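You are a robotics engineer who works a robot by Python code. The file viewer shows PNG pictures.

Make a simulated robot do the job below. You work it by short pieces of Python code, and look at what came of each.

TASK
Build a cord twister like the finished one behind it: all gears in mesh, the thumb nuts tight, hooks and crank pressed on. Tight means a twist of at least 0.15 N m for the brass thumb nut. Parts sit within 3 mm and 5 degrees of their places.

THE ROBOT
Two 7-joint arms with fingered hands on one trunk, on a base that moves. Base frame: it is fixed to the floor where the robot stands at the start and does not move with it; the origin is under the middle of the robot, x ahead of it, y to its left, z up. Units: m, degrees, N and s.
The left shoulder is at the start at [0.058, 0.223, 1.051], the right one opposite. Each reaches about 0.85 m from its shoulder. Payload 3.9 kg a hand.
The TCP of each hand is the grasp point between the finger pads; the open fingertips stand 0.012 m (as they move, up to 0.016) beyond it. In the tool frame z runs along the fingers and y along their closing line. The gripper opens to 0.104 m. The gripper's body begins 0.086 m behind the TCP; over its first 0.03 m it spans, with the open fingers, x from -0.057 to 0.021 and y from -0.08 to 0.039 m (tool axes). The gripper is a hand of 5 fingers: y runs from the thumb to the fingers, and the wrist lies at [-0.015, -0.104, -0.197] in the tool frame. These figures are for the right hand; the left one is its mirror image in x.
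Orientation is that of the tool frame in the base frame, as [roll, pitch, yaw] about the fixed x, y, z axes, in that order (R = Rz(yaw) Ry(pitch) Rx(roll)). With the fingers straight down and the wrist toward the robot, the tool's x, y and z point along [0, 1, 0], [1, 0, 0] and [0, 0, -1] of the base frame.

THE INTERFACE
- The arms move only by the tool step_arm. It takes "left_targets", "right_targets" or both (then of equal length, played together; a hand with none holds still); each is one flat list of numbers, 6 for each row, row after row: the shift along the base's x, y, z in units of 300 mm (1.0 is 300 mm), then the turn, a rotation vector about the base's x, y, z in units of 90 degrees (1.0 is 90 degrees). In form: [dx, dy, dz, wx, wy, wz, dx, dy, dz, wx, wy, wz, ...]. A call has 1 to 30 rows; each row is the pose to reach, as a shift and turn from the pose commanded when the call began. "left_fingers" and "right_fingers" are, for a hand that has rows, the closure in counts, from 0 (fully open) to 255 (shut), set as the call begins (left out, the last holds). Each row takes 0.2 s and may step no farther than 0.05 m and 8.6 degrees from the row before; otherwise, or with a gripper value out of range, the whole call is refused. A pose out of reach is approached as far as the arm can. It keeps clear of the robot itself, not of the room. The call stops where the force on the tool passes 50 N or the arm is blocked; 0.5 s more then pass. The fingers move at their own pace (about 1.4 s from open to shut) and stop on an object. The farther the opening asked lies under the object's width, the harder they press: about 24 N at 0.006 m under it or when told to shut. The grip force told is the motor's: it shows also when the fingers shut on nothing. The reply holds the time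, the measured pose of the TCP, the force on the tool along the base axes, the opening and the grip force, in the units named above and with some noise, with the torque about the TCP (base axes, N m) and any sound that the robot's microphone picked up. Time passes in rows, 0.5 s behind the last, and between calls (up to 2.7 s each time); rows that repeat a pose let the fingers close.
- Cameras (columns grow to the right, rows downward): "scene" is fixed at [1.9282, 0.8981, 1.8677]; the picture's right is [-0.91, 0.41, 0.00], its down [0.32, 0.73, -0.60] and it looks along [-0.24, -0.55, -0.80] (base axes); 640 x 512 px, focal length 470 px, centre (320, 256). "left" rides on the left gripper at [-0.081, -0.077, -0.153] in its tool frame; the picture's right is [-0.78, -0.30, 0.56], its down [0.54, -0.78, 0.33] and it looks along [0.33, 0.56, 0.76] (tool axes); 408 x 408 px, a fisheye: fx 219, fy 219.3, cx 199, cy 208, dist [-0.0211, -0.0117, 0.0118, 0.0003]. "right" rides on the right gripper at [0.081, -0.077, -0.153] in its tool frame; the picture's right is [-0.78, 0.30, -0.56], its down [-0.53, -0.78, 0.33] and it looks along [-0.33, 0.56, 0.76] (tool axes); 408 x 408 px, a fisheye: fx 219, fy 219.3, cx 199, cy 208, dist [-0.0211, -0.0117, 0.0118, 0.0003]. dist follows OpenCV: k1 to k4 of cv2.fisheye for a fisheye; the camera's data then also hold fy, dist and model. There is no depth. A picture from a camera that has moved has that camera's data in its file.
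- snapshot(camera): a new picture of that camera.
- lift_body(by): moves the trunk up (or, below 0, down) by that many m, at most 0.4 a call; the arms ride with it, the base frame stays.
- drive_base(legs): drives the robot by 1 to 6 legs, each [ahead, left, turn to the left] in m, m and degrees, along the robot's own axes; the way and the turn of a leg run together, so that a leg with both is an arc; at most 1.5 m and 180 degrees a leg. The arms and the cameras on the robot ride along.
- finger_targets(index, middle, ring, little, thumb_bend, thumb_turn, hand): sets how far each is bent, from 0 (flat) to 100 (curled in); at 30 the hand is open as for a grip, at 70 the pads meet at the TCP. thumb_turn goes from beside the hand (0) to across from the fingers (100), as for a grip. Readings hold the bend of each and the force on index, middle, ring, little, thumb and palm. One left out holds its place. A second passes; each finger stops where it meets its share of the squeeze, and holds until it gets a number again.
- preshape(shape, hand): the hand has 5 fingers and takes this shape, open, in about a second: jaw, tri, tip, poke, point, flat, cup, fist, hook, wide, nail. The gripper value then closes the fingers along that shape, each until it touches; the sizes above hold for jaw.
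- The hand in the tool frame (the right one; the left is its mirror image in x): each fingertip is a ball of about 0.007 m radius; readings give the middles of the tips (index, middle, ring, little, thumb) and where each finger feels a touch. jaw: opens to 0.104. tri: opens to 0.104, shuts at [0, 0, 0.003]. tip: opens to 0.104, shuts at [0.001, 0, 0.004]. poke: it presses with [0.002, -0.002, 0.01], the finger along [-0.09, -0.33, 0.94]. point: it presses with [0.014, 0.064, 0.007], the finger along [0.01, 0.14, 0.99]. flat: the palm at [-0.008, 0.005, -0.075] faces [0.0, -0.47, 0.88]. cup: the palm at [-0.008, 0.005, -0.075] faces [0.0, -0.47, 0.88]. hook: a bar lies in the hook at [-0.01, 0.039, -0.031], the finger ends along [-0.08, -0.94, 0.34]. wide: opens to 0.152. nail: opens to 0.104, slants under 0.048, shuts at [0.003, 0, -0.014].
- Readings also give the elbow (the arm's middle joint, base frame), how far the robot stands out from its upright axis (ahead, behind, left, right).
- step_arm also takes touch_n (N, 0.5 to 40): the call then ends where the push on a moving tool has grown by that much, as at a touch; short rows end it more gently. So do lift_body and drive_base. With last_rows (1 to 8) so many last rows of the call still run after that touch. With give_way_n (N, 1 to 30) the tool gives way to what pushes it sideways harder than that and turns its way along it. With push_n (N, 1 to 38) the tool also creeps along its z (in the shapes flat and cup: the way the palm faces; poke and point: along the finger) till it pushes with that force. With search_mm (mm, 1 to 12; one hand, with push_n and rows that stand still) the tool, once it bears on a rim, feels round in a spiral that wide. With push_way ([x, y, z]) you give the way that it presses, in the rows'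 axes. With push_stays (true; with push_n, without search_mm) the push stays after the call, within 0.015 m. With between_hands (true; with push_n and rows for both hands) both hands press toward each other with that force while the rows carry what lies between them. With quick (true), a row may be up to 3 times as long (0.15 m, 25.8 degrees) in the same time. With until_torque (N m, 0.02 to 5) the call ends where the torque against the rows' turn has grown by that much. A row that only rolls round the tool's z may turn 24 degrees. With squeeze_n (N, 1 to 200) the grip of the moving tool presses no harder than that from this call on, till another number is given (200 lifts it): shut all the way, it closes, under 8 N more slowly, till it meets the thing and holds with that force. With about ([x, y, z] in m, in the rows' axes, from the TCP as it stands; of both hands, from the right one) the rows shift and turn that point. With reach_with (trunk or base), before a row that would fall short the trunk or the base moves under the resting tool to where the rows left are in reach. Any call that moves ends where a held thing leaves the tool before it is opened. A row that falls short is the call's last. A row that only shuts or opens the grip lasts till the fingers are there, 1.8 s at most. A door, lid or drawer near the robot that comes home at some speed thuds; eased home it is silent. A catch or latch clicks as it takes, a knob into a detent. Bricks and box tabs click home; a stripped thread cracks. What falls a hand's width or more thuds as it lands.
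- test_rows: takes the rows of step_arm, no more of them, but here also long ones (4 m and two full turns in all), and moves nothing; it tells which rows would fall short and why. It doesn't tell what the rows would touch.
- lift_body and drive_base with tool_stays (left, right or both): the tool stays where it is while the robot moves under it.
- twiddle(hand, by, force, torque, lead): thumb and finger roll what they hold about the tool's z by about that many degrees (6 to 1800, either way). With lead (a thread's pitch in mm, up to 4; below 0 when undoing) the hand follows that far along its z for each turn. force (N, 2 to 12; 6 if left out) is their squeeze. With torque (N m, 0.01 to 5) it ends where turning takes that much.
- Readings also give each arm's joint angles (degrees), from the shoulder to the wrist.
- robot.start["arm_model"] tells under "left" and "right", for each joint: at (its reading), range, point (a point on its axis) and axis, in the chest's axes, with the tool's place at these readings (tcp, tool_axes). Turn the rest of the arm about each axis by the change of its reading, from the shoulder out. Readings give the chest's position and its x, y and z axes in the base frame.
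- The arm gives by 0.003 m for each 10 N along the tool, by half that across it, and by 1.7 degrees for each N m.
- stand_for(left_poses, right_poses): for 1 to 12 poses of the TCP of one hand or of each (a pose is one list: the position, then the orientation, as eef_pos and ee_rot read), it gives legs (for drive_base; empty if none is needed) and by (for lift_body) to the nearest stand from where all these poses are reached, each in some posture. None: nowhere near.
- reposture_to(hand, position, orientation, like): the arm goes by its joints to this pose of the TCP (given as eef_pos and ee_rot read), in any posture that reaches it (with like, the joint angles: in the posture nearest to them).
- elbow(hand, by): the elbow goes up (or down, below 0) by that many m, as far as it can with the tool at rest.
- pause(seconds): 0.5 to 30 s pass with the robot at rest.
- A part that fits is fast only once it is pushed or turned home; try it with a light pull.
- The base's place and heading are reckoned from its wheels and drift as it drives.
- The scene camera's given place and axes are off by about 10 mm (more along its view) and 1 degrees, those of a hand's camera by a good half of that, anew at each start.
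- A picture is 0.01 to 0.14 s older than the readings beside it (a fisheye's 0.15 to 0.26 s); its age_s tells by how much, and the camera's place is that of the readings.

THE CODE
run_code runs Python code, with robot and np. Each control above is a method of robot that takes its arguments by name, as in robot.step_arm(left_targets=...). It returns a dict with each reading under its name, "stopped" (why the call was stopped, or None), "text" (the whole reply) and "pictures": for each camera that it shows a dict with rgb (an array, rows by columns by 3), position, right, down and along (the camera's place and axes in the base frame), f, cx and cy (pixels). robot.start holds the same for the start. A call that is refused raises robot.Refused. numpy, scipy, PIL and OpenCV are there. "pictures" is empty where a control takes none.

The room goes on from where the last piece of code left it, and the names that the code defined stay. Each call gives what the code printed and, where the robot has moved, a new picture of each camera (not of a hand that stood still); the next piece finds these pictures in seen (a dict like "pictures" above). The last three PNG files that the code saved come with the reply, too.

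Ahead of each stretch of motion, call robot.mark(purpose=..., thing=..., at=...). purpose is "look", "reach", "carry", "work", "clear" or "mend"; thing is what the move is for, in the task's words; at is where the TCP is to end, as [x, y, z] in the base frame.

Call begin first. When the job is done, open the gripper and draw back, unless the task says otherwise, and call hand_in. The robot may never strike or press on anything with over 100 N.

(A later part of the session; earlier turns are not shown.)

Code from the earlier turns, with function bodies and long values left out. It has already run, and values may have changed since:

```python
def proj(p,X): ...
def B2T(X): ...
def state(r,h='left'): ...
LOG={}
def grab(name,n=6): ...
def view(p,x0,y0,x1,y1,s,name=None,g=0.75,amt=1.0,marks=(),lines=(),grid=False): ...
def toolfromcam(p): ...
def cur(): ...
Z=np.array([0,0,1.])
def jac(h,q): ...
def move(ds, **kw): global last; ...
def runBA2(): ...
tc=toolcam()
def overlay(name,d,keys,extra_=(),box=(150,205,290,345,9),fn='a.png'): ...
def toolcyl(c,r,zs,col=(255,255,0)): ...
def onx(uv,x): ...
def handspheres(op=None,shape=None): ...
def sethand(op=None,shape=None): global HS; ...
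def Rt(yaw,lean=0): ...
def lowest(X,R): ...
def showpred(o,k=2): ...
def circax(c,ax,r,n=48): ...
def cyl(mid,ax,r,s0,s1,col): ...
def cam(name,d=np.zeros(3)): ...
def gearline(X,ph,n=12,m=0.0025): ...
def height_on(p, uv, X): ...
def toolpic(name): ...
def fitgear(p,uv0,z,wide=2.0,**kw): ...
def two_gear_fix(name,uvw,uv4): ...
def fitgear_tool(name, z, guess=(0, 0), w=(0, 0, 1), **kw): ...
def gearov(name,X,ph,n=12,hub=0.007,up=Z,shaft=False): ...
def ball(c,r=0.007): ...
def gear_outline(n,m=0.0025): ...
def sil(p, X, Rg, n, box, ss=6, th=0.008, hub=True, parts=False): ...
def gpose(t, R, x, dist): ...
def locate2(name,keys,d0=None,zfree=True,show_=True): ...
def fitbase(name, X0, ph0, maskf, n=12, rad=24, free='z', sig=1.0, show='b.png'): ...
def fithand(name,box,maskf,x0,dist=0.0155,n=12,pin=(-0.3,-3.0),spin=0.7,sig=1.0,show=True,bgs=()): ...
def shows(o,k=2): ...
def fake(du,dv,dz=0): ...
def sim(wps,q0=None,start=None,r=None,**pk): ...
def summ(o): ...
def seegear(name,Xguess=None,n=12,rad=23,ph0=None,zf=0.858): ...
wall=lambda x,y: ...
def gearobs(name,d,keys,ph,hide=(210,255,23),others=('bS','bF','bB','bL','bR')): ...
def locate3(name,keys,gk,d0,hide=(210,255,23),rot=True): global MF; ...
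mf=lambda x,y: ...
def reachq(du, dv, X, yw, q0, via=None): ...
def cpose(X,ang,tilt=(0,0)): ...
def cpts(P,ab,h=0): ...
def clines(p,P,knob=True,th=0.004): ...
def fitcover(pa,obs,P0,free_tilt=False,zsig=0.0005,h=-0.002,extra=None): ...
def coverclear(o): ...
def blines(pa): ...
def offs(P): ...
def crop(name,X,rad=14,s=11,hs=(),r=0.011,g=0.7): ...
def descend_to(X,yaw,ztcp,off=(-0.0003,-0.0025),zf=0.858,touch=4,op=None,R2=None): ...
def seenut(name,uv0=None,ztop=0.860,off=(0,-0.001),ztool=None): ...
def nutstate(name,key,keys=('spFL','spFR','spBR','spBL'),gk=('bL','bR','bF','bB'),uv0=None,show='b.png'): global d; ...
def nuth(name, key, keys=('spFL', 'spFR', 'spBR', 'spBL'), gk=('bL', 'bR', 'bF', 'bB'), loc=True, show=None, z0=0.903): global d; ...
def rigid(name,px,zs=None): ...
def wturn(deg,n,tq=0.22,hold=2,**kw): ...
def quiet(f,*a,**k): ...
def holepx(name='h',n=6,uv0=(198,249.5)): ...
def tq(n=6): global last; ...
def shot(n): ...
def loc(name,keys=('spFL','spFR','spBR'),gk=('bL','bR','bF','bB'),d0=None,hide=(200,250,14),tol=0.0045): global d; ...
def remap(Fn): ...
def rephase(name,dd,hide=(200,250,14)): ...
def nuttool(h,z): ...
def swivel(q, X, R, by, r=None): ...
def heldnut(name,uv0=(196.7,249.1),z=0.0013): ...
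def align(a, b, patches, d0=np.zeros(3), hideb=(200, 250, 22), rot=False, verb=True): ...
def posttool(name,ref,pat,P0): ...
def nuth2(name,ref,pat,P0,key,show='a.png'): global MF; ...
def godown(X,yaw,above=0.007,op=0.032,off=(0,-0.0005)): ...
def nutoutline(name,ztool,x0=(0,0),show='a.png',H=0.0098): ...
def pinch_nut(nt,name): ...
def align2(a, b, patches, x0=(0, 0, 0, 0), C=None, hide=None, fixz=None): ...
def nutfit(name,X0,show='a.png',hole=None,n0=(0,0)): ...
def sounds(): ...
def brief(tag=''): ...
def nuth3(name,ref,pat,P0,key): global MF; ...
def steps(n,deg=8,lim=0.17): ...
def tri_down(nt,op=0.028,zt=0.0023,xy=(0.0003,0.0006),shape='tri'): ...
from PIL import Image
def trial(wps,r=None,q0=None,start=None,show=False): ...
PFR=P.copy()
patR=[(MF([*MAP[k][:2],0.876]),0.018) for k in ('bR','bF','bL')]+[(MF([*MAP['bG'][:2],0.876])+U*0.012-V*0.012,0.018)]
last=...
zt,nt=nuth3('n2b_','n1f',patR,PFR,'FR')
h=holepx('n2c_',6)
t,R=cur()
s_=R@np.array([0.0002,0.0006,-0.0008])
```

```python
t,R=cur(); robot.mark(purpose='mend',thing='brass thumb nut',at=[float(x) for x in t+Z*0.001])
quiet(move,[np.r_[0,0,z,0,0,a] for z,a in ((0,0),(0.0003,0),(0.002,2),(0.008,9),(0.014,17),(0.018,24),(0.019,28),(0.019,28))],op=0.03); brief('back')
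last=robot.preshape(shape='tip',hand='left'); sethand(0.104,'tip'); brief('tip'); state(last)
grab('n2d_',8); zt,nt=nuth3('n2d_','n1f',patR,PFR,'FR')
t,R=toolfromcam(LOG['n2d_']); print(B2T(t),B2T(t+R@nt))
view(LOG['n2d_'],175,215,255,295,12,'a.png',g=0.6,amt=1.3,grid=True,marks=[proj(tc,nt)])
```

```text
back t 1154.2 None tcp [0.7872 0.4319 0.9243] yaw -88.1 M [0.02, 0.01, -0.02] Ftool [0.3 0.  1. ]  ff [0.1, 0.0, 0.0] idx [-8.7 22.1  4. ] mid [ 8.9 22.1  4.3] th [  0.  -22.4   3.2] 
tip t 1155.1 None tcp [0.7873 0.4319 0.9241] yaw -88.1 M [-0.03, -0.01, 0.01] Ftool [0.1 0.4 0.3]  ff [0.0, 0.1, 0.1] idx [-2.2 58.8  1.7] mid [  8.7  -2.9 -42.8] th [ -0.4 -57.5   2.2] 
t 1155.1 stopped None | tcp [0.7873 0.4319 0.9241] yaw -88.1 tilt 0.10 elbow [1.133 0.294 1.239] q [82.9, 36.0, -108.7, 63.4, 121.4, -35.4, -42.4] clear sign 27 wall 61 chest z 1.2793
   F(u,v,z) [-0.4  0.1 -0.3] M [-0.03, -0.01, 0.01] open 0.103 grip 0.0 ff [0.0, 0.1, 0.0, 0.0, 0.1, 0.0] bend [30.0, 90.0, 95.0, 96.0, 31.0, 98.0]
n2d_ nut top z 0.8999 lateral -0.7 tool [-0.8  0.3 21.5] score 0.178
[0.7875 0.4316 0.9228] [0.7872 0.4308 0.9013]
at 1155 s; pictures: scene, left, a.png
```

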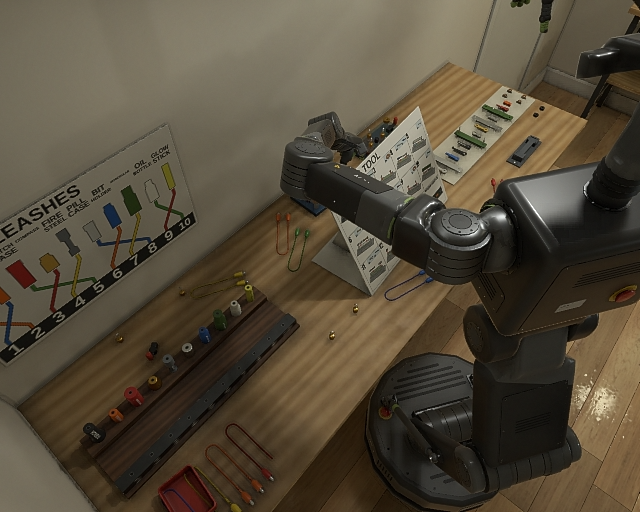

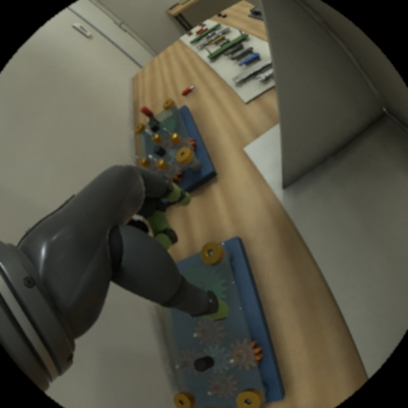

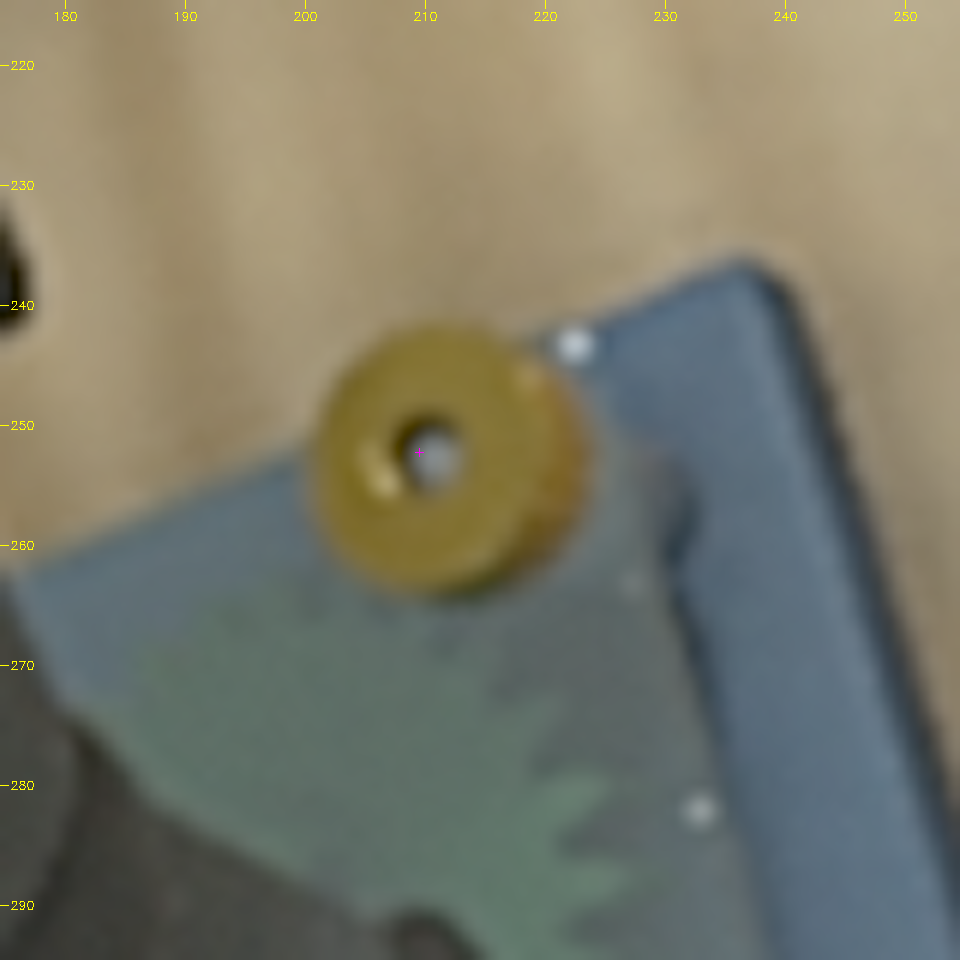

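```python
def postdepth(name,z,x0=(0,0)):
    X=quiet(nutoutline,name,z,x0,show=None); q=LOG[name]; img=q['rgbf']; c=proj(tc,X)
    yy,xx=np.mgrid[0:408,0:408]; m=np.hypot(xx-c[0]-0.8,yy-c[1]-0.3)<4.5; B=img[...,2]; ring=(np.hypot(xx-c[0],yy-c[1])>5)&(np.hypot(xx-c[0],yy-c[1])<7)
    w=np.clip(B-np.median(B[ring])-0.25*(B[m].max()-np.median(B[ring])),0,None)*m
    g=np.array([(w*xx).sum(),(w*yy).sum()])/w.sum(); dirv=proj(tc,X+np.array([0,0,0.001]))-c
    return np.round(g-c,2),round(float((g-c)@dirv/(dirv@dirv)),2),round(float((w>0.3*w.max()).sum()),1)
for nm,z,x0 in (('q1',0.0025,(-1,1)),('q2',0.0052,(0,0)),('q3',0.0205,(-2,-2)),('q4',0.003,(2,2)),('n1l',0.002,(-2,0)),('n1n',0.003,(0,-1)),('n1p',0.0035,(0,0)),('n1r',0.021,(0,0)),('n1s',0.022,(1,0)),('n1t',0.0025,(0,1)),('n1w',0.003,(0,0)),('n2b_',0.003,(0,1)),('n2d_',0.0215,(-1,0))):
    print(nm,postdepth(nm,z,x0))
```

```text
q1 (array([1.2 , 1.14]), 2.17, 17.0)
q2 (array([1.07, 0.36]), 1.67, 15.0)
q3 (array([1.89, 0.32]), 3.22, 12.0)
q4 (array([1.58, 0.53]), 2.41, 15.0)
n1l (array([1.49, 1.21]), 2.6, 14.0)
n1n (array([1.33, 0.71]), 2.16, 15.0)
n1p (array([1.08, 0.88]), 1.9, 15.0)
n1r (array([1.57, 0.62]), 2.83, 15.0)
n1s (array([1.74, 0.69]), 3.16, 10.0)
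n1t (array([1.67, 0.86]), 2.68, 16.0)
n1w (array([1.35, 1.17]), 2.39, 14.0)
n2b_ (array([1.55, 0.83]), 2.51, 17.0)
n2d_ (array([1.44, 0.79]), 2.74, 9.0)
at 1155 s; pictures: none, as the robot has not moved
```

```python
t,R=cur(); robot.mark(purpose='work',thing='brass thumb nut',at=[float(x) for x in t-Z*0.018])
tri_down(np.array([-0.001,0.0,0.0215]),op=0.028,zt=0.0032,xy=(0,-0.0007),shape='tip')
grab('n2e_',8); zt,nt=nuth3('n2e_','n1f',patR,PFR,'FR'); h=holepx('n2f_',6); print(h, np.round(nuttool(h,nt[2])*1e3,1))
view(LOG['n2e_'],170,215,250,295,12,'a.png',g=0.6,amt=1.3,grid=True)
```

```text
down t 1158.3 None tcp [0.7857 0.4311 0.9061] yaw -88.1 M [-0.03, 0.0, 0.03] Ftool [-0.5  1.1 -0.6]  ff [0.1, 0.0, 0.0] idx [ 0.2 20.1  4.2] mid [  7.7  -3.6 -47.3] th [  0.1 -22.1   3.4] 
n2e_ nut top z 0.8997 lateral -0.8 tool [ 1.2 -0.5  4.8] score 0.210
[198.769  251.0995] [ 0.5 -1.3  4.8]
at 1158 s; pictures: scene, left, a.png
```

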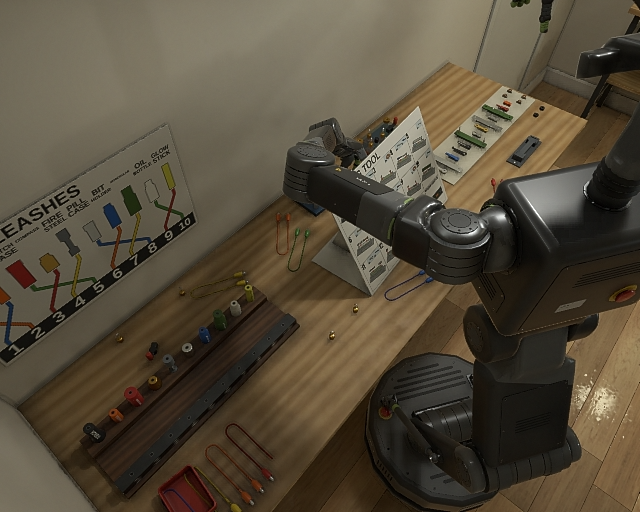

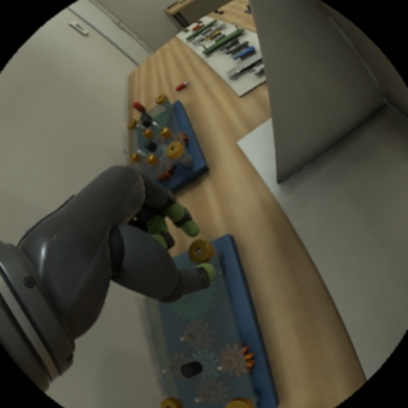

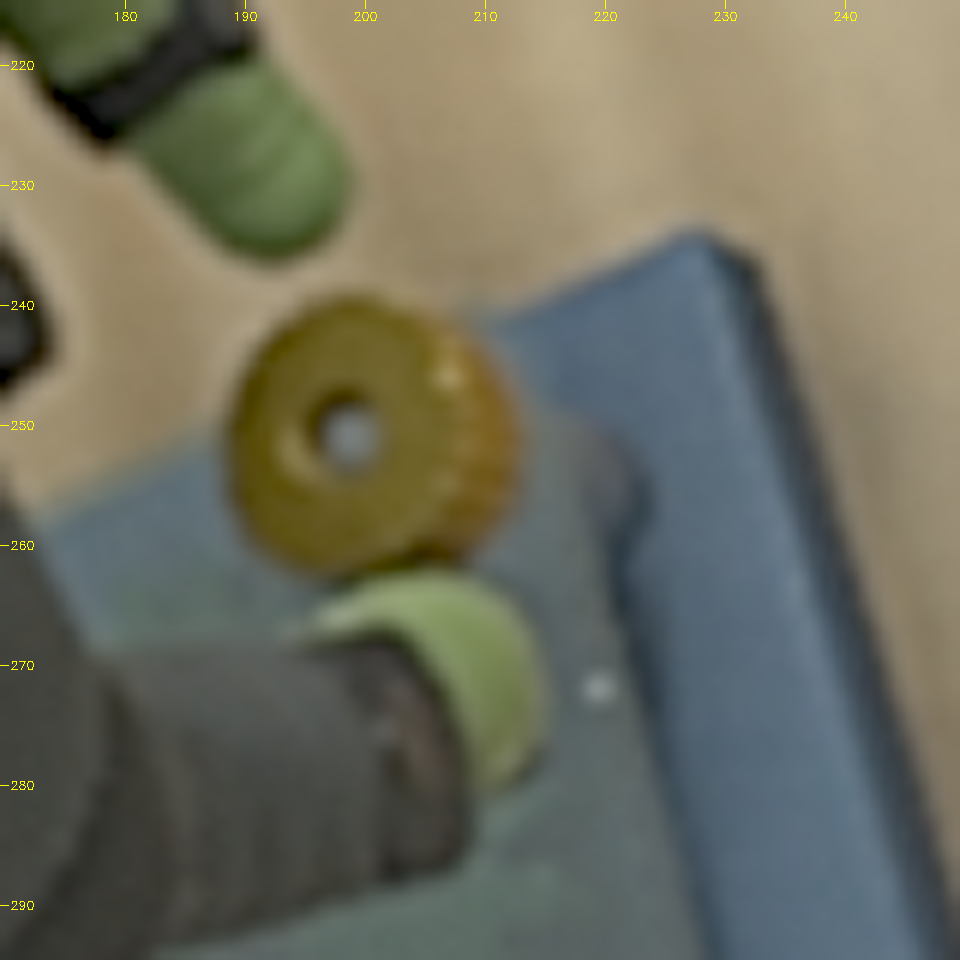

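```python
t,R=cur(); s_=R@np.array([0.0006,0.0,0.0016])
quiet(move,[s_,s_,s_],left_fingers=255,squeeze_n=5); brief('shut'); print(last['left_opening'],last['left_grasp_force'])
last=robot.twiddle(hand='left',by=450,force=6,lead=0.2); brief('tw')
grab('n2g_',8); zt,nt=nuth3('n2g_','n1f',patR,PFR,'FR'); h=holepx('n2h_',6); print(h, np.round(nuttool(h,nt[2])*1e3,1))
view(LOG['n2g_'],170,215,250,295,12,'a.png',g=0.6,amt=1.3,grid=True)
```

```text
shut t 1159.4 None tcp [0.7875 0.4314 0.904 ] yaw -88.1 M [-0.01, 0.01, 0.01] Ftool [ 1.2 -0.5 -0. ] [ 0.1  0.1 -0.4] ff [3.3, 0.1, 3.2] idx [-2.  14.1  3.8] mid [  8.2  -3.9 -50.2] th [ -0.1 -15.6   2.9]  [[-0.0013, 0.0102, 0.0047], -, -, -, [0.0, -0.0109, 0.0033]]
0.0155 3.6
tw t 1185.7 it turns too hard, or the strokes slip, at about 0.14 N m tcp [0.7873 0.4312 0.9045] yaw -88.1 M [0.0, -0.01, 0.0] Ftool [ 0.4 -0.4  0.2]  ff [0.1, 0.1, 0.0] idx [-1.6 18.5  4.3] mid [  8.1  -2.8 -41.9] th [ -0.5 -20.2   3.4] 
   !! ['fingers rolled: 441.0', 'strokes: 13']
n2g_ nut top z 0.8997 lateral -0.9 tool [ 0.2 -0.2  3.1] score 0.218
[198.2791 250.1606] [-0.3 -1.1  3.1]
at 1186 s; pictures: scene, a.png
```

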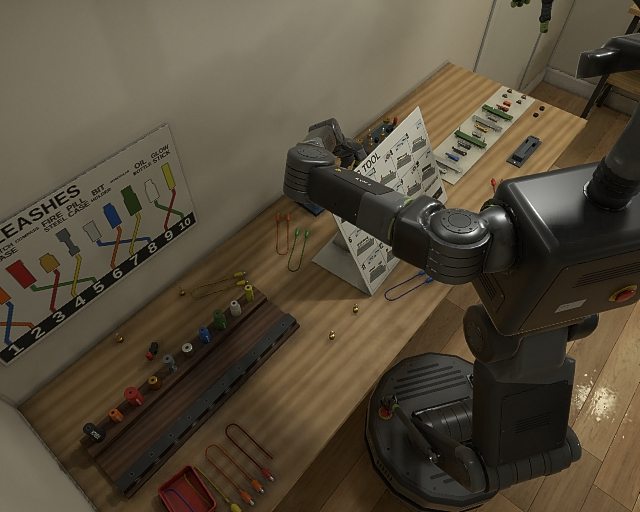

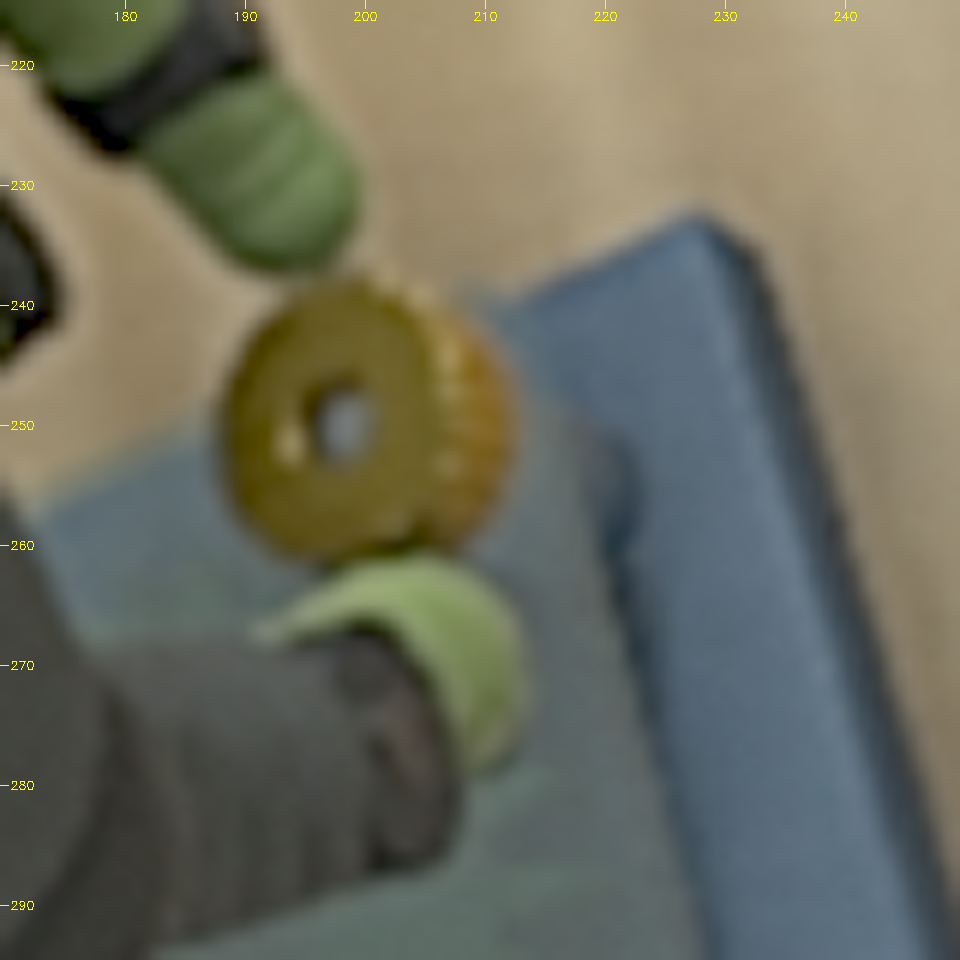

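```python
quiet(move,[np.r_[0,0,0,0,0,a] for a in (5,10,12)],op=0.027)
quiet(move,[np.zeros(3)]*3,left_fingers=255,squeeze_n=7); brief('shut'); print(last['left_opening'],last['left_grasp_force'])
quiet(move,[np.r_[0,0,0,0,0,-a] for a in (3,7,11,15,19,22)],until_torque=0.09); brief('turn'); print(last['left_opening'],last['left_grasp_force']); m1=tq(3)
```

```text
shut t 1188.5 None tcp [0.7864 0.4299 0.9039] yaw -76.2 M [0.0, 0.01, 0.0] Ftool [0.7 0.4 0.3] [0.3 0.3 0.1] ff [6.5, 0.1, 6.1] idx [-1.1 14.   3.5] mid [  7.1  -2.8 -55.6] th [ -0.2 -17.5   2.1]  [[-0.0015, 0.0093, 0.0043], -, -, -, [0.0004, -0.0105, 0.0024]]
0.016 7.0
turn t 1190.2 None tcp [0.7863 0.4299 0.9045] yaw -98.5 M [0.01, 0.02, 0.07] Ftool [-2.9  1.  -0.8]  ff [5.9, 0.0, 7.0] idx [-1.1 14.   3.5] mid [  8.   -2.8 -58.3] th [ -3.2 -17.2   2.6]  [[-0.0003, 0.0091, 0.0038], -, -, -, [-0.0006, -0.0122, 0.0029]]
0.0162 6.3
Mz [0.04 0.03 0.03] mean 0.033 F [-3.1  0.2  0.4] ff [5.7 0.1 7. ]
at 1192 s; pictures: scene, left
```

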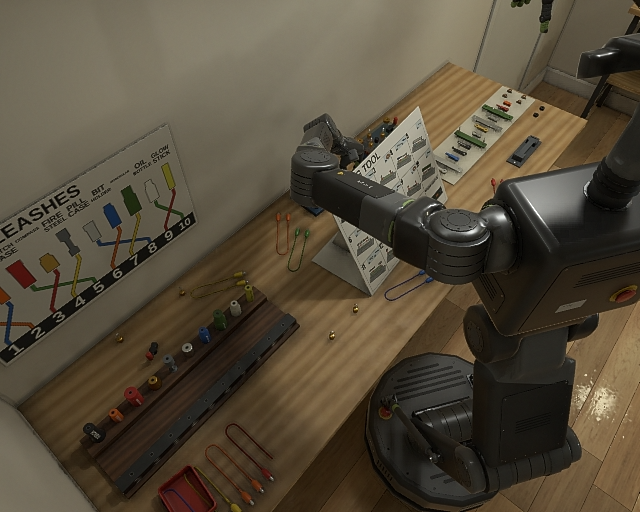

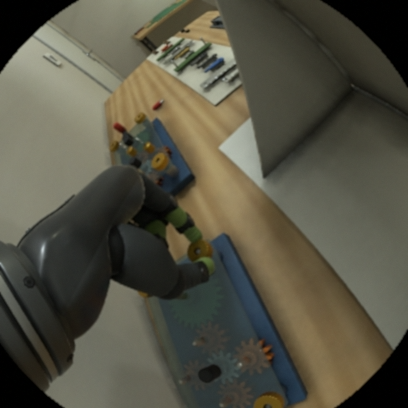

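```python
quiet(move,[np.r_[0,0,0,0,0,-a] for a in (3,7,11,14)],until_torque=0.09); brief('turn'); print(last['left_opening'],last['left_grasp_force']); m1=tq(3); state(last)
```

```text
turn t 1193.4 None tcp [0.7857 0.4306 0.9033] yaw -112.2 M [-0.01, 0.03, 0.05] Ftool [-1.7  0.6 -0.9]  ff [6.6, 0.0, 6.0] idx [-0.3 13.3  3.6] mid [  8.3  -2.9 -58.8] th [  1.  -17.4   2.6]  [[0.0004, 0.0093, 0.0042], -, -, -, [0.0012, -0.0113, 0.0026]]
0.0142 7.5
Mz [0.05 0.03 0.03] mean 0.037 F [-1.1  0.7 -0.7] ff [6.7 0.1 6.1]
t 1194.9 stopped None | tcp [0.7857 0.4307 0.9032] yaw -112.2 tilt 0.20 elbow [1.084 0.283 1.197] q [74.4, 26.9, -94.7, 40.6, 128.4, -59.0, -79.1] clear sign 18 wall 21 chest z 1.2801
   F(u,v,z) [-0.8 -0.5  0.5] M [0.02, -0.01, 0.03] open 0.0149 grip 6.8 ff [6.8, 0.1, 0.0, 0.0, 6.1, 0.0] bend [64.0, 100.0, 100.0, 100.0, 62.0, 100.0]
    ['left_mean force: [-0.77, 0.78, 0.42]', 'left_touch: [[-0.0001, 0.0086, 0.0047], -, -, -, [-0.0001, -0.0118, 0.002]]']
at 1195 s; pictures: scene, left
```

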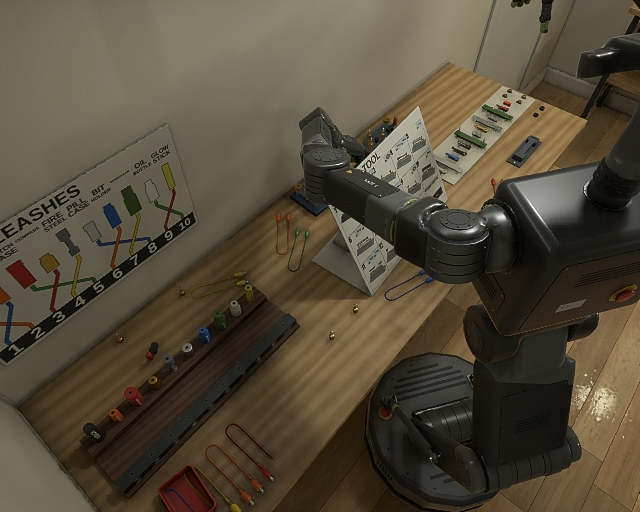

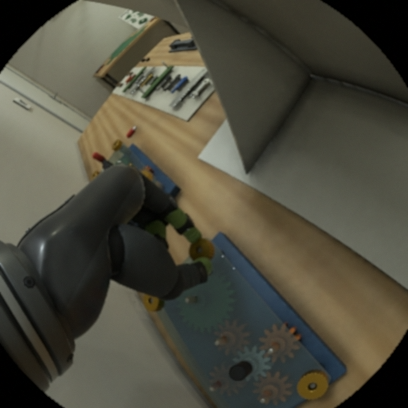

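```python
t,R=cur(); robot.mark(purpose='reach',thing='brass thumb nut',at=[float(x) for x in t])
quiet(move,[np.r_[0,0,z,0,0,a] for z,a in ((0,1),(0.001,3),(0.004,8),(0.009,16),(0.014,24),(0.018,32),(0.019,36),(0.019,36))],op=0.029); brief('up')
last=robot.preshape(shape='tri',hand='left'); sethand(0.104,'tri'); brief('tri'); state(last)
grab('n2i_',8); zt,nt=nuth3('n2i_','n1f',patR,PFR,'FR')
t,R=toolfromcam(LOG['n2i_']); print(B2T(t),B2T(t+R@nt))
view(LOG['n2i_'],175,215,255,295,12,'a.png',g=0.6,amt=1.3,grid=True,marks=[proj(tc,nt)])
```

```text
up t 1197.4 None tcp [0.7866 0.4308 0.9225] yaw -76.4 M [0.0, -0.01, 0.03] Ftool [-0.9  0.2 -0. ]  ff [0.0, 0.1, 0.0] idx [-0.3 21.5  3.7] mid [  8.2  -3.6 -46.2] th [  0.2 -22.4   2.7] 
tri t 1198.3 None tcp [0.7863 0.4306 0.923 ] yaw -76.4 M [0.02, -0.03, 0.02] Ftool [0.8 0.4 0.4]  ff [0.1, 0.0, 0.0] idx [-7.9 56.6  3.5] mid [ 9.6 54.   4.2] th [ -0.2 -59.    1.8] 
t 1198.3 stopped None | tcp [0.7863 0.4306 0.923 ] yaw -76.4 tilt 0.32 elbow [1.129 0.298 1.263] q [89.8, 35.8, -120.2, 70.5, 112.9, -25.5, -18.1] clear sign 12 wall 64 chest z 1.2762
   F(u,v,z) [-0.2  0.9 -0.4] M [0.02, -0.03, 0.02] open 0.0929 grip 0.0 ff [0.1, 0.0, 0.1, 0.0, 0.0, 0.0] bend [32.0, 34.0, 95.0, 97.0, 34.0, 98.0]
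n2i_ nut top z 0.8980 lateral -7.1 tool [ 4.6  3.5 30.9] score 0.186
[0.7866 0.4302 0.9228] [0.7846 0.4354 0.8918]
at 1198 s; pictures: scene, left, a.png
```

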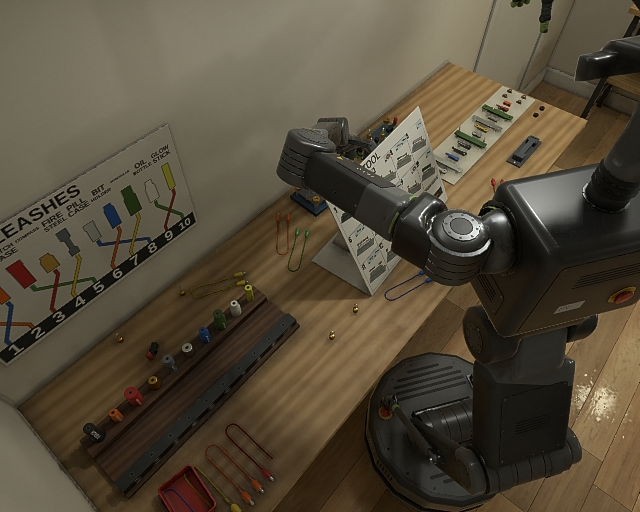

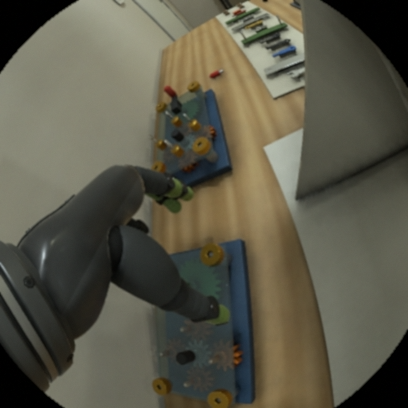

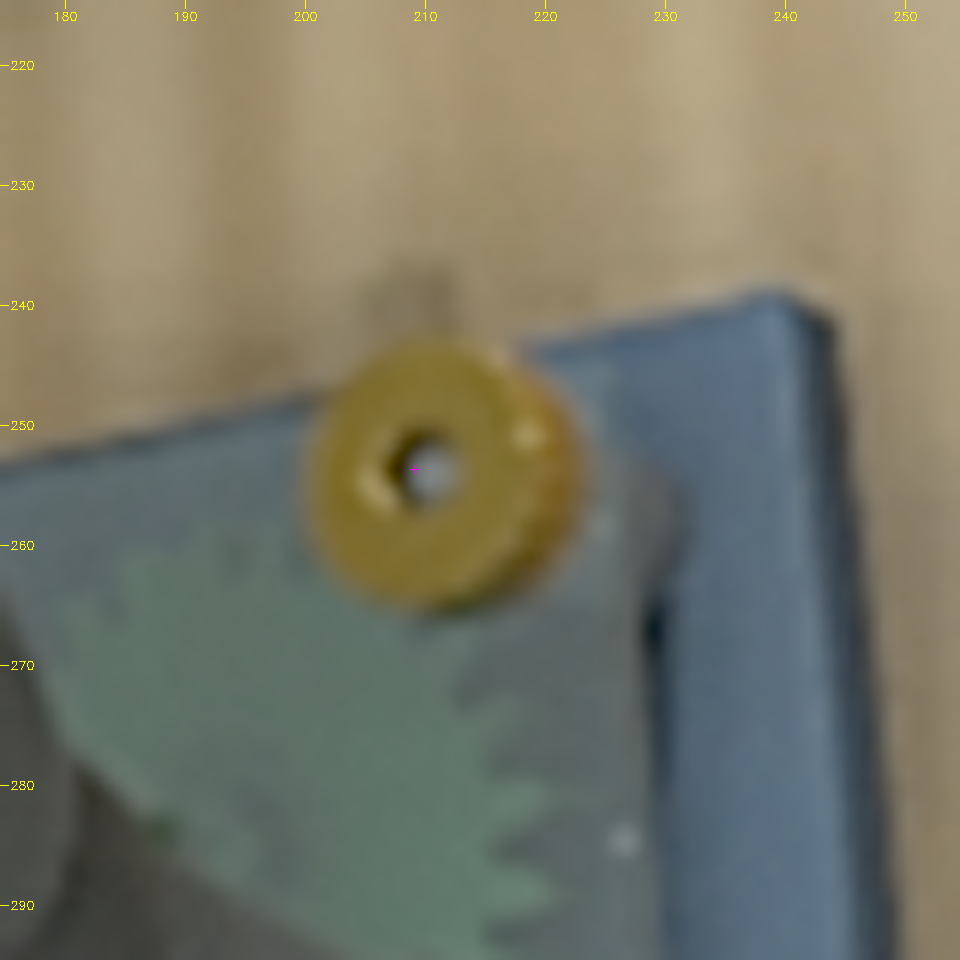

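```python
nt=nuttool([209.3,253.7],0.0218); print(np.round(nt*1e3,1))
tri_down(nt,op=0.028,zt=0.0032,xy=(0.0008,0.0004))
grab('n2j_',8); X=nutoutline('n2j_',0.0032,(0.5,0.5),show='a.png'); h=holepx('n2k_',6); print(h, np.round(nuttool(h,0.0032)*1e3,1))
```

```text
[ 0.  -0.8 21.8]
down t 1202.0 None tcp [0.7863 0.43   0.905 ] yaw -76.4 M [0.0, 0.0, -0.02] Ftool [-0.3 -0.1 -0.4]  ff [0.0, 0.0, 0.0] idx [-8.1 21.2  3.8] mid [ 8.4 20.5  3. ] th [  0.2 -21.6   2.9] 
outline [0.6 0.4 3.2] score 0.20 hole px [197.1 249.1]
[198.3823 249.7167] [-0.4 -0.7  3.2]
at 1202 s; pictures: scene, left, a.png
```

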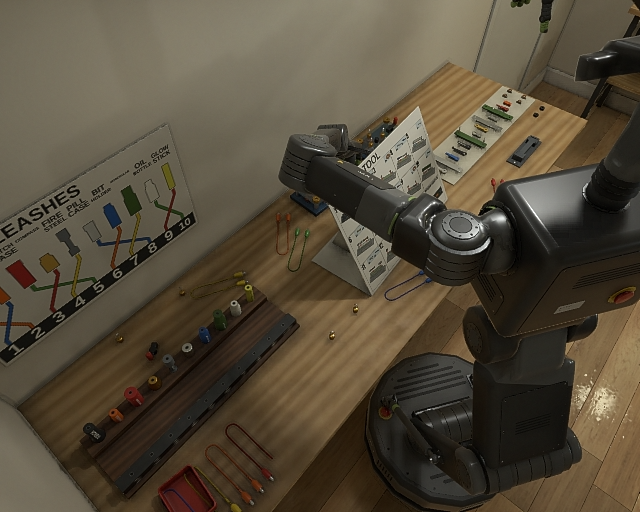

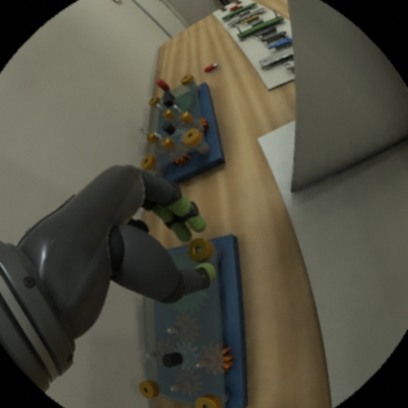

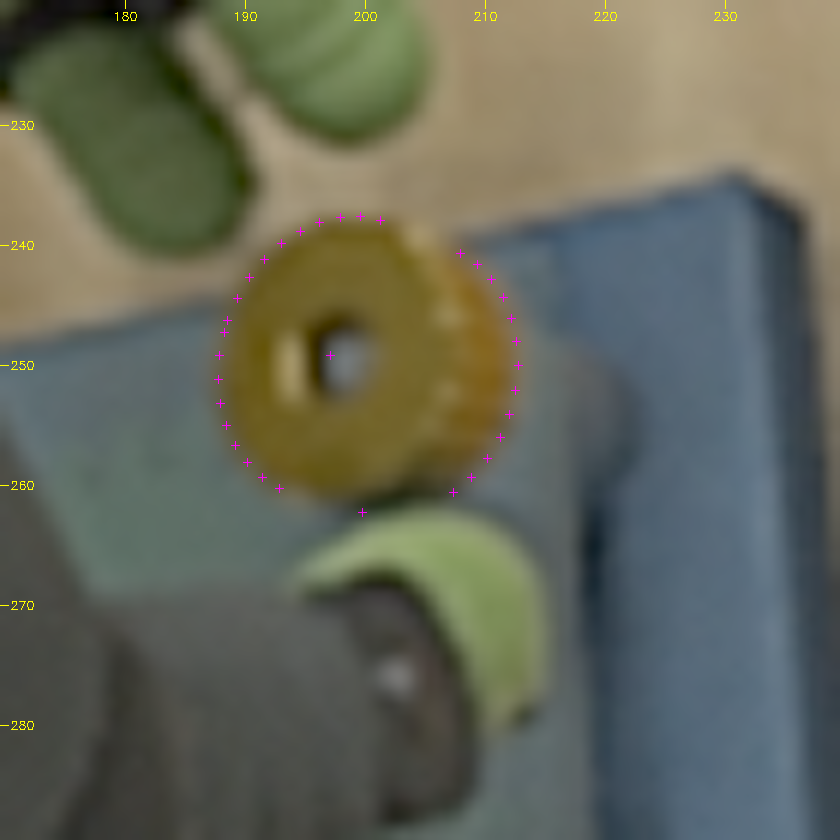

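```python
t,R=cur(); robot.mark(purpose='work',thing='brass thumb nut',at=[float(x) for x in t])
quiet(move,[-Z*0.0009]*4,left_fingers=255,squeeze_n=7); brief('shut'); print(last['left_opening'],last['left_grasp_force'])
```

```text
shut t 1204.2 None tcp [0.7862 0.4299 0.9049] yaw -76.4 M [-0.02, 0.04, -0.02] Ftool [-0.9  2.5 -2.2] [-0.1  1.  -0.7] ff [3.7, 4.1, 5.0] idx [-9.  10.9  4. ] mid [ 8.8 12.6  3.5] th [ -1.  -16.2   3.4]  [[-0.0052, 0.0067, 0.005], [0.0063, 0.0093, 0.0044], -, -, [0.0009, -0.0097, 0.0028]]
0.0098 5.9
at 1204 s; pictures: scene, left
```

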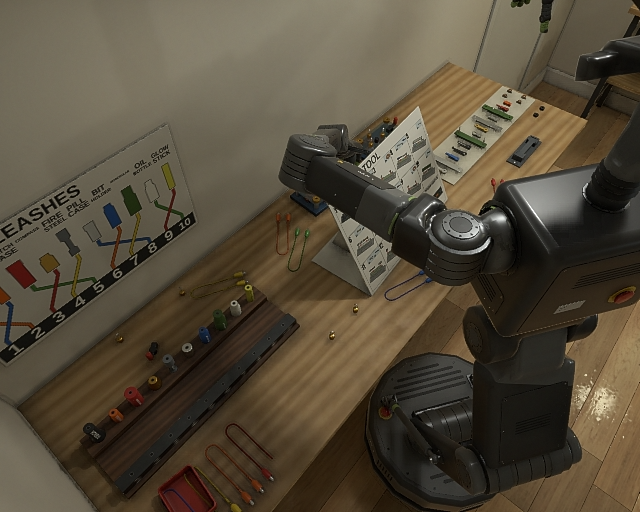

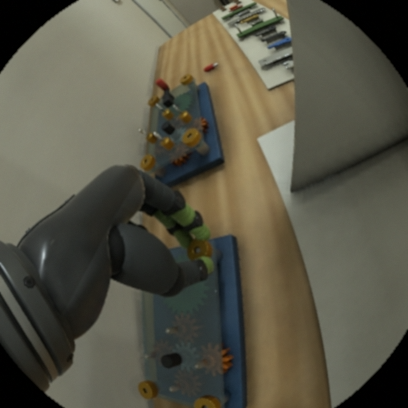

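```python
quiet(move,[np.r_[0,0,0,0,0,-a] for a in (3,6,9,12,15)],left_fingers=255,squeeze_n=14,until_torque=0.19); brief('turn'); print(last['left_opening'],last['left_grasp_force']); m1=tq(2)
```

```text
turn t 1205.7 None tcp [0.7878 0.4304 0.9025] yaw -91.2 M [0.01, 0.01, 0.07] Ftool [-0.1  1.4 -1. ]  ff [7.5, 8.6, 12.7] idx [-9.2 11.1  3.8] mid [ 9.  12.6  3.8] th [ -3.  -14.5   2.6]  [[-0.0058, 0.0082, 0.0046], [0.0074, 0.0084, 0.0041], -, -, [-0.0007, -0.0094, 0.0026]]
0.0114 12.5
Mz [0.09 0.06] mean 0.075 F [-0.2  1.2 -0.7] ff [ 7.4  9.5 14.2]
at 1207 s; pictures: scene, left
```

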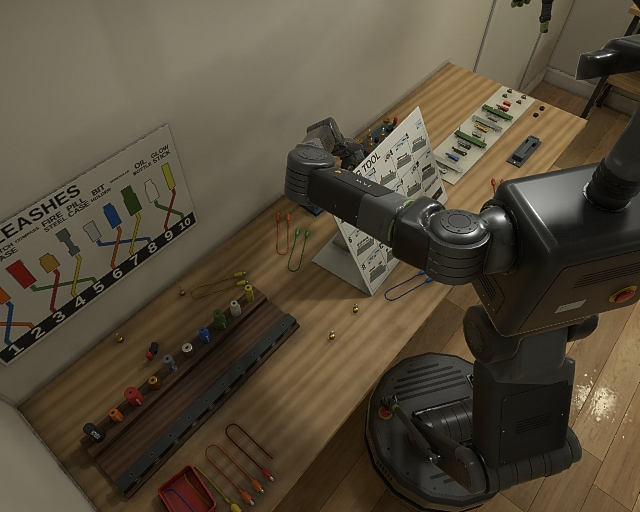

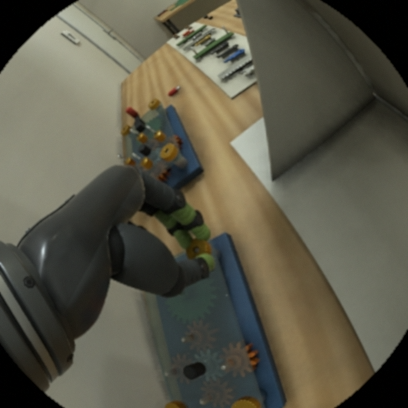

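```python
quiet(move,[np.r_[0,0,0,0,0,-a] for a in (2,5,8,11,14)],left_fingers=255,squeeze_n=200,until_torque=0.15); brief('turn'); print(last['left_opening'],last['left_grasp_force']); m1=tq(2); state(last)
```

```text
turn t 1208.1 None tcp [0.7882 0.4302 0.9026] yaw -104.9 M [-0.02, 0.05, 0.19] Ftool [-0.7  1.8 -0.6]  ff [10.6, 21.8, 26.0] idx [-10.1   9.6   4. ] mid [ 8.1 12.7  4.5] th [ -4.5 -13.    2. ]  [[-0.0073, 0.0063, 0.0041], [0.0042, 0.0103, 0.0042], -, -, [-0.0032, -0.009, 0.0018]]
0.0088 23.7
Mz [0.21 0.21] mean 0.210 F [-1.4  1.2 -0.1] ff [10.4 22.3 26.2]
t 1209.1 stopped None | tcp [0.7883 0.4301 0.9027] yaw -104.8 tilt 0.10 elbow [1.107 0.289 1.203] q [75.9, 31.4, -98.3, 50.2, 127.3, -50.1, -68.7] clear sign 25 wall 34 chest z 1.2782
   F(u,v,z) [-0.7 -2.8  0.3] M [0.05, 0.01, 0.21] open 0.0088 grip 23.8 ff [10.3, 22.2, 0.1, 0.0, 26.3, 0.0] bend [69.0, 66.0, 100.0, 100.0, 65.0, 99.0]
    ['left_mean force: [-1.31, 1.51, -0.04]', 'left_touch: [[-0.0062, 0.0079, 0.0037], [0.0047, 0.0093, 0.0039], -, -, [-0.002, -0.0088, 0.0027]]']
at 1209 s; pictures: scene, left
```

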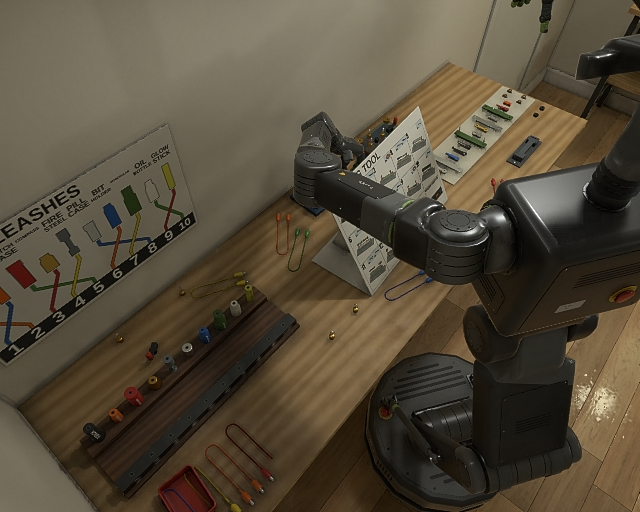

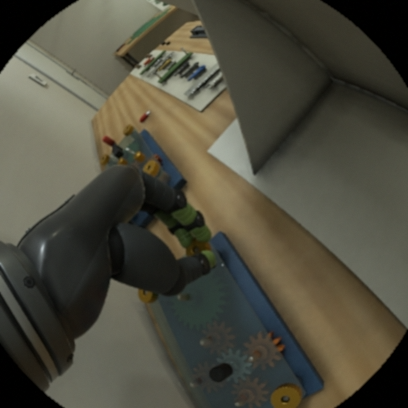

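```python
print(list(LOG.keys()))
a=view(LOG['n2i_'],140,80,240,190,9,None,g=0.7,amt=1.5,grid=True); Image.fromarray(a).save('a.png')
b=view(LOG['n1f'],110,105,220,215,9,None,g=0.7,amt=1.5,grid=True); Image.fromarray(b).save('b.png')
Image.fromarray(np.hstack([view(LOG[k],0,0,408,408,1.5,None) for k in ('f4','n45','gg0')])).save('c.png')
```

```text
['a0', 'a1', 'S0', 'R0', 'L0', 'a2', 'a3', 'a4', 'a5', 'a6', 'a7', 'a8', 'b0', 'b1', 'b2', 'b3', 'b4', 'b5', 'b6', 'b7', 'b8', 'b9', 'b10', 'c0', 'c1', 'c2', 'c3', 'c4', 'c5', 'c6', 'c7', 'd0', 'd1', 'd2', 'd3', 'd4', 'd5', 'd6', 'd7', 'd8', 'd9', 'd10', 'd11', 'd12', 'e0', 'e1', 'e2', 'e3', 'e4', 'e5', 'e6', 'e7', 'e8', 'e9', 'f0', 'f1', 'f2', 'f3', 'f4', 'f5', 'top1', 'top2', 'g2a', 'g2b', 'top3', 'g2c', 'g2d', 'g2e', 'g2f', 'top4', 'g1a', 'g1b', 'g1c', 'g1d', 'g1e', 'top5', 'g1f', 'g1g', 'g1h', 'g1i', 'gg0', 'gg1', 'gg2', 'gg3', 'gg4', 'gg5', 'gg6', 'gg7', 's40', 's41', 's42', 's43', 's44', 's45', 's46', 's47', 'cv0', 'cv1', 'cv2', 'cv3', 'cv3b', 'cv4', 'cv5', 'cv6', 'cv7', 'cv8', 'cv9', 'cv10', 'n30', 'n31', 'n32', 'n33', 'n34', 'n35', 'n36', 'n37', 'n38', 'n39', 't0', 't1', 't2', 't3', 't4', 't5', 't6', 't7', 't8', 't9', 't10', 't11', 't12', 't13', 't14', 't15', 't16', 't17', 't18', 't19', 't20', 't21', 't22', 't23', 't24', 't25', 't27', 't28', 't29', 't30', 't31', 't32', 't33', 't34', 't35', 't36', 't37', 't38', 't39', 'n40', 'n41', 'n42', 'n43', 'n44', 'n45', 'n46', 'n47', 'n48', 'n49', 'n50', 'n51', 'n52', 'n20', 'n21', 'n22', 'n22p', 'n23', 'n24', 'n25', 'n26', 'n27', 'n28', 'n29', 'n29b', 'n2a', 'n2b', 'n2c', 'n2d', 'n2e', 'n2f', 'n2g', 'n2h', 'n2i', 'n2j', 'n2k', 'n2l', 'n2m', 'n2n', 'n2o', 'q0', 'q0h', 'q1', 'q1h', 'q2', 'q2h', 'q3', 'q3s', 'q4', 'q4h', 'r0', 'n1a', 'n1b', 'n1c', 'n1cp', 'n1d', 'n1e', 'n1f', 'n1g',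 'n1h', 'n1i', 'n1j', 'n1k', 'n1l', 'n1m', 'n1n', 'n1o', 'n1p', 'n1q', 'n1r', 'n1s', 'n1t', 'n1u', 'n1v', 'n1w', 'n1x', 'n1y', 'n1z', 'n2b_', 'n2c_', 'n2d_', 'n2e_', 'n2f_', 'n2g_', 'n2h_', 'n2i_', 'n2j_', 'n2k_']
at 1209 s; pictures: a.png, b.png, c.png
```

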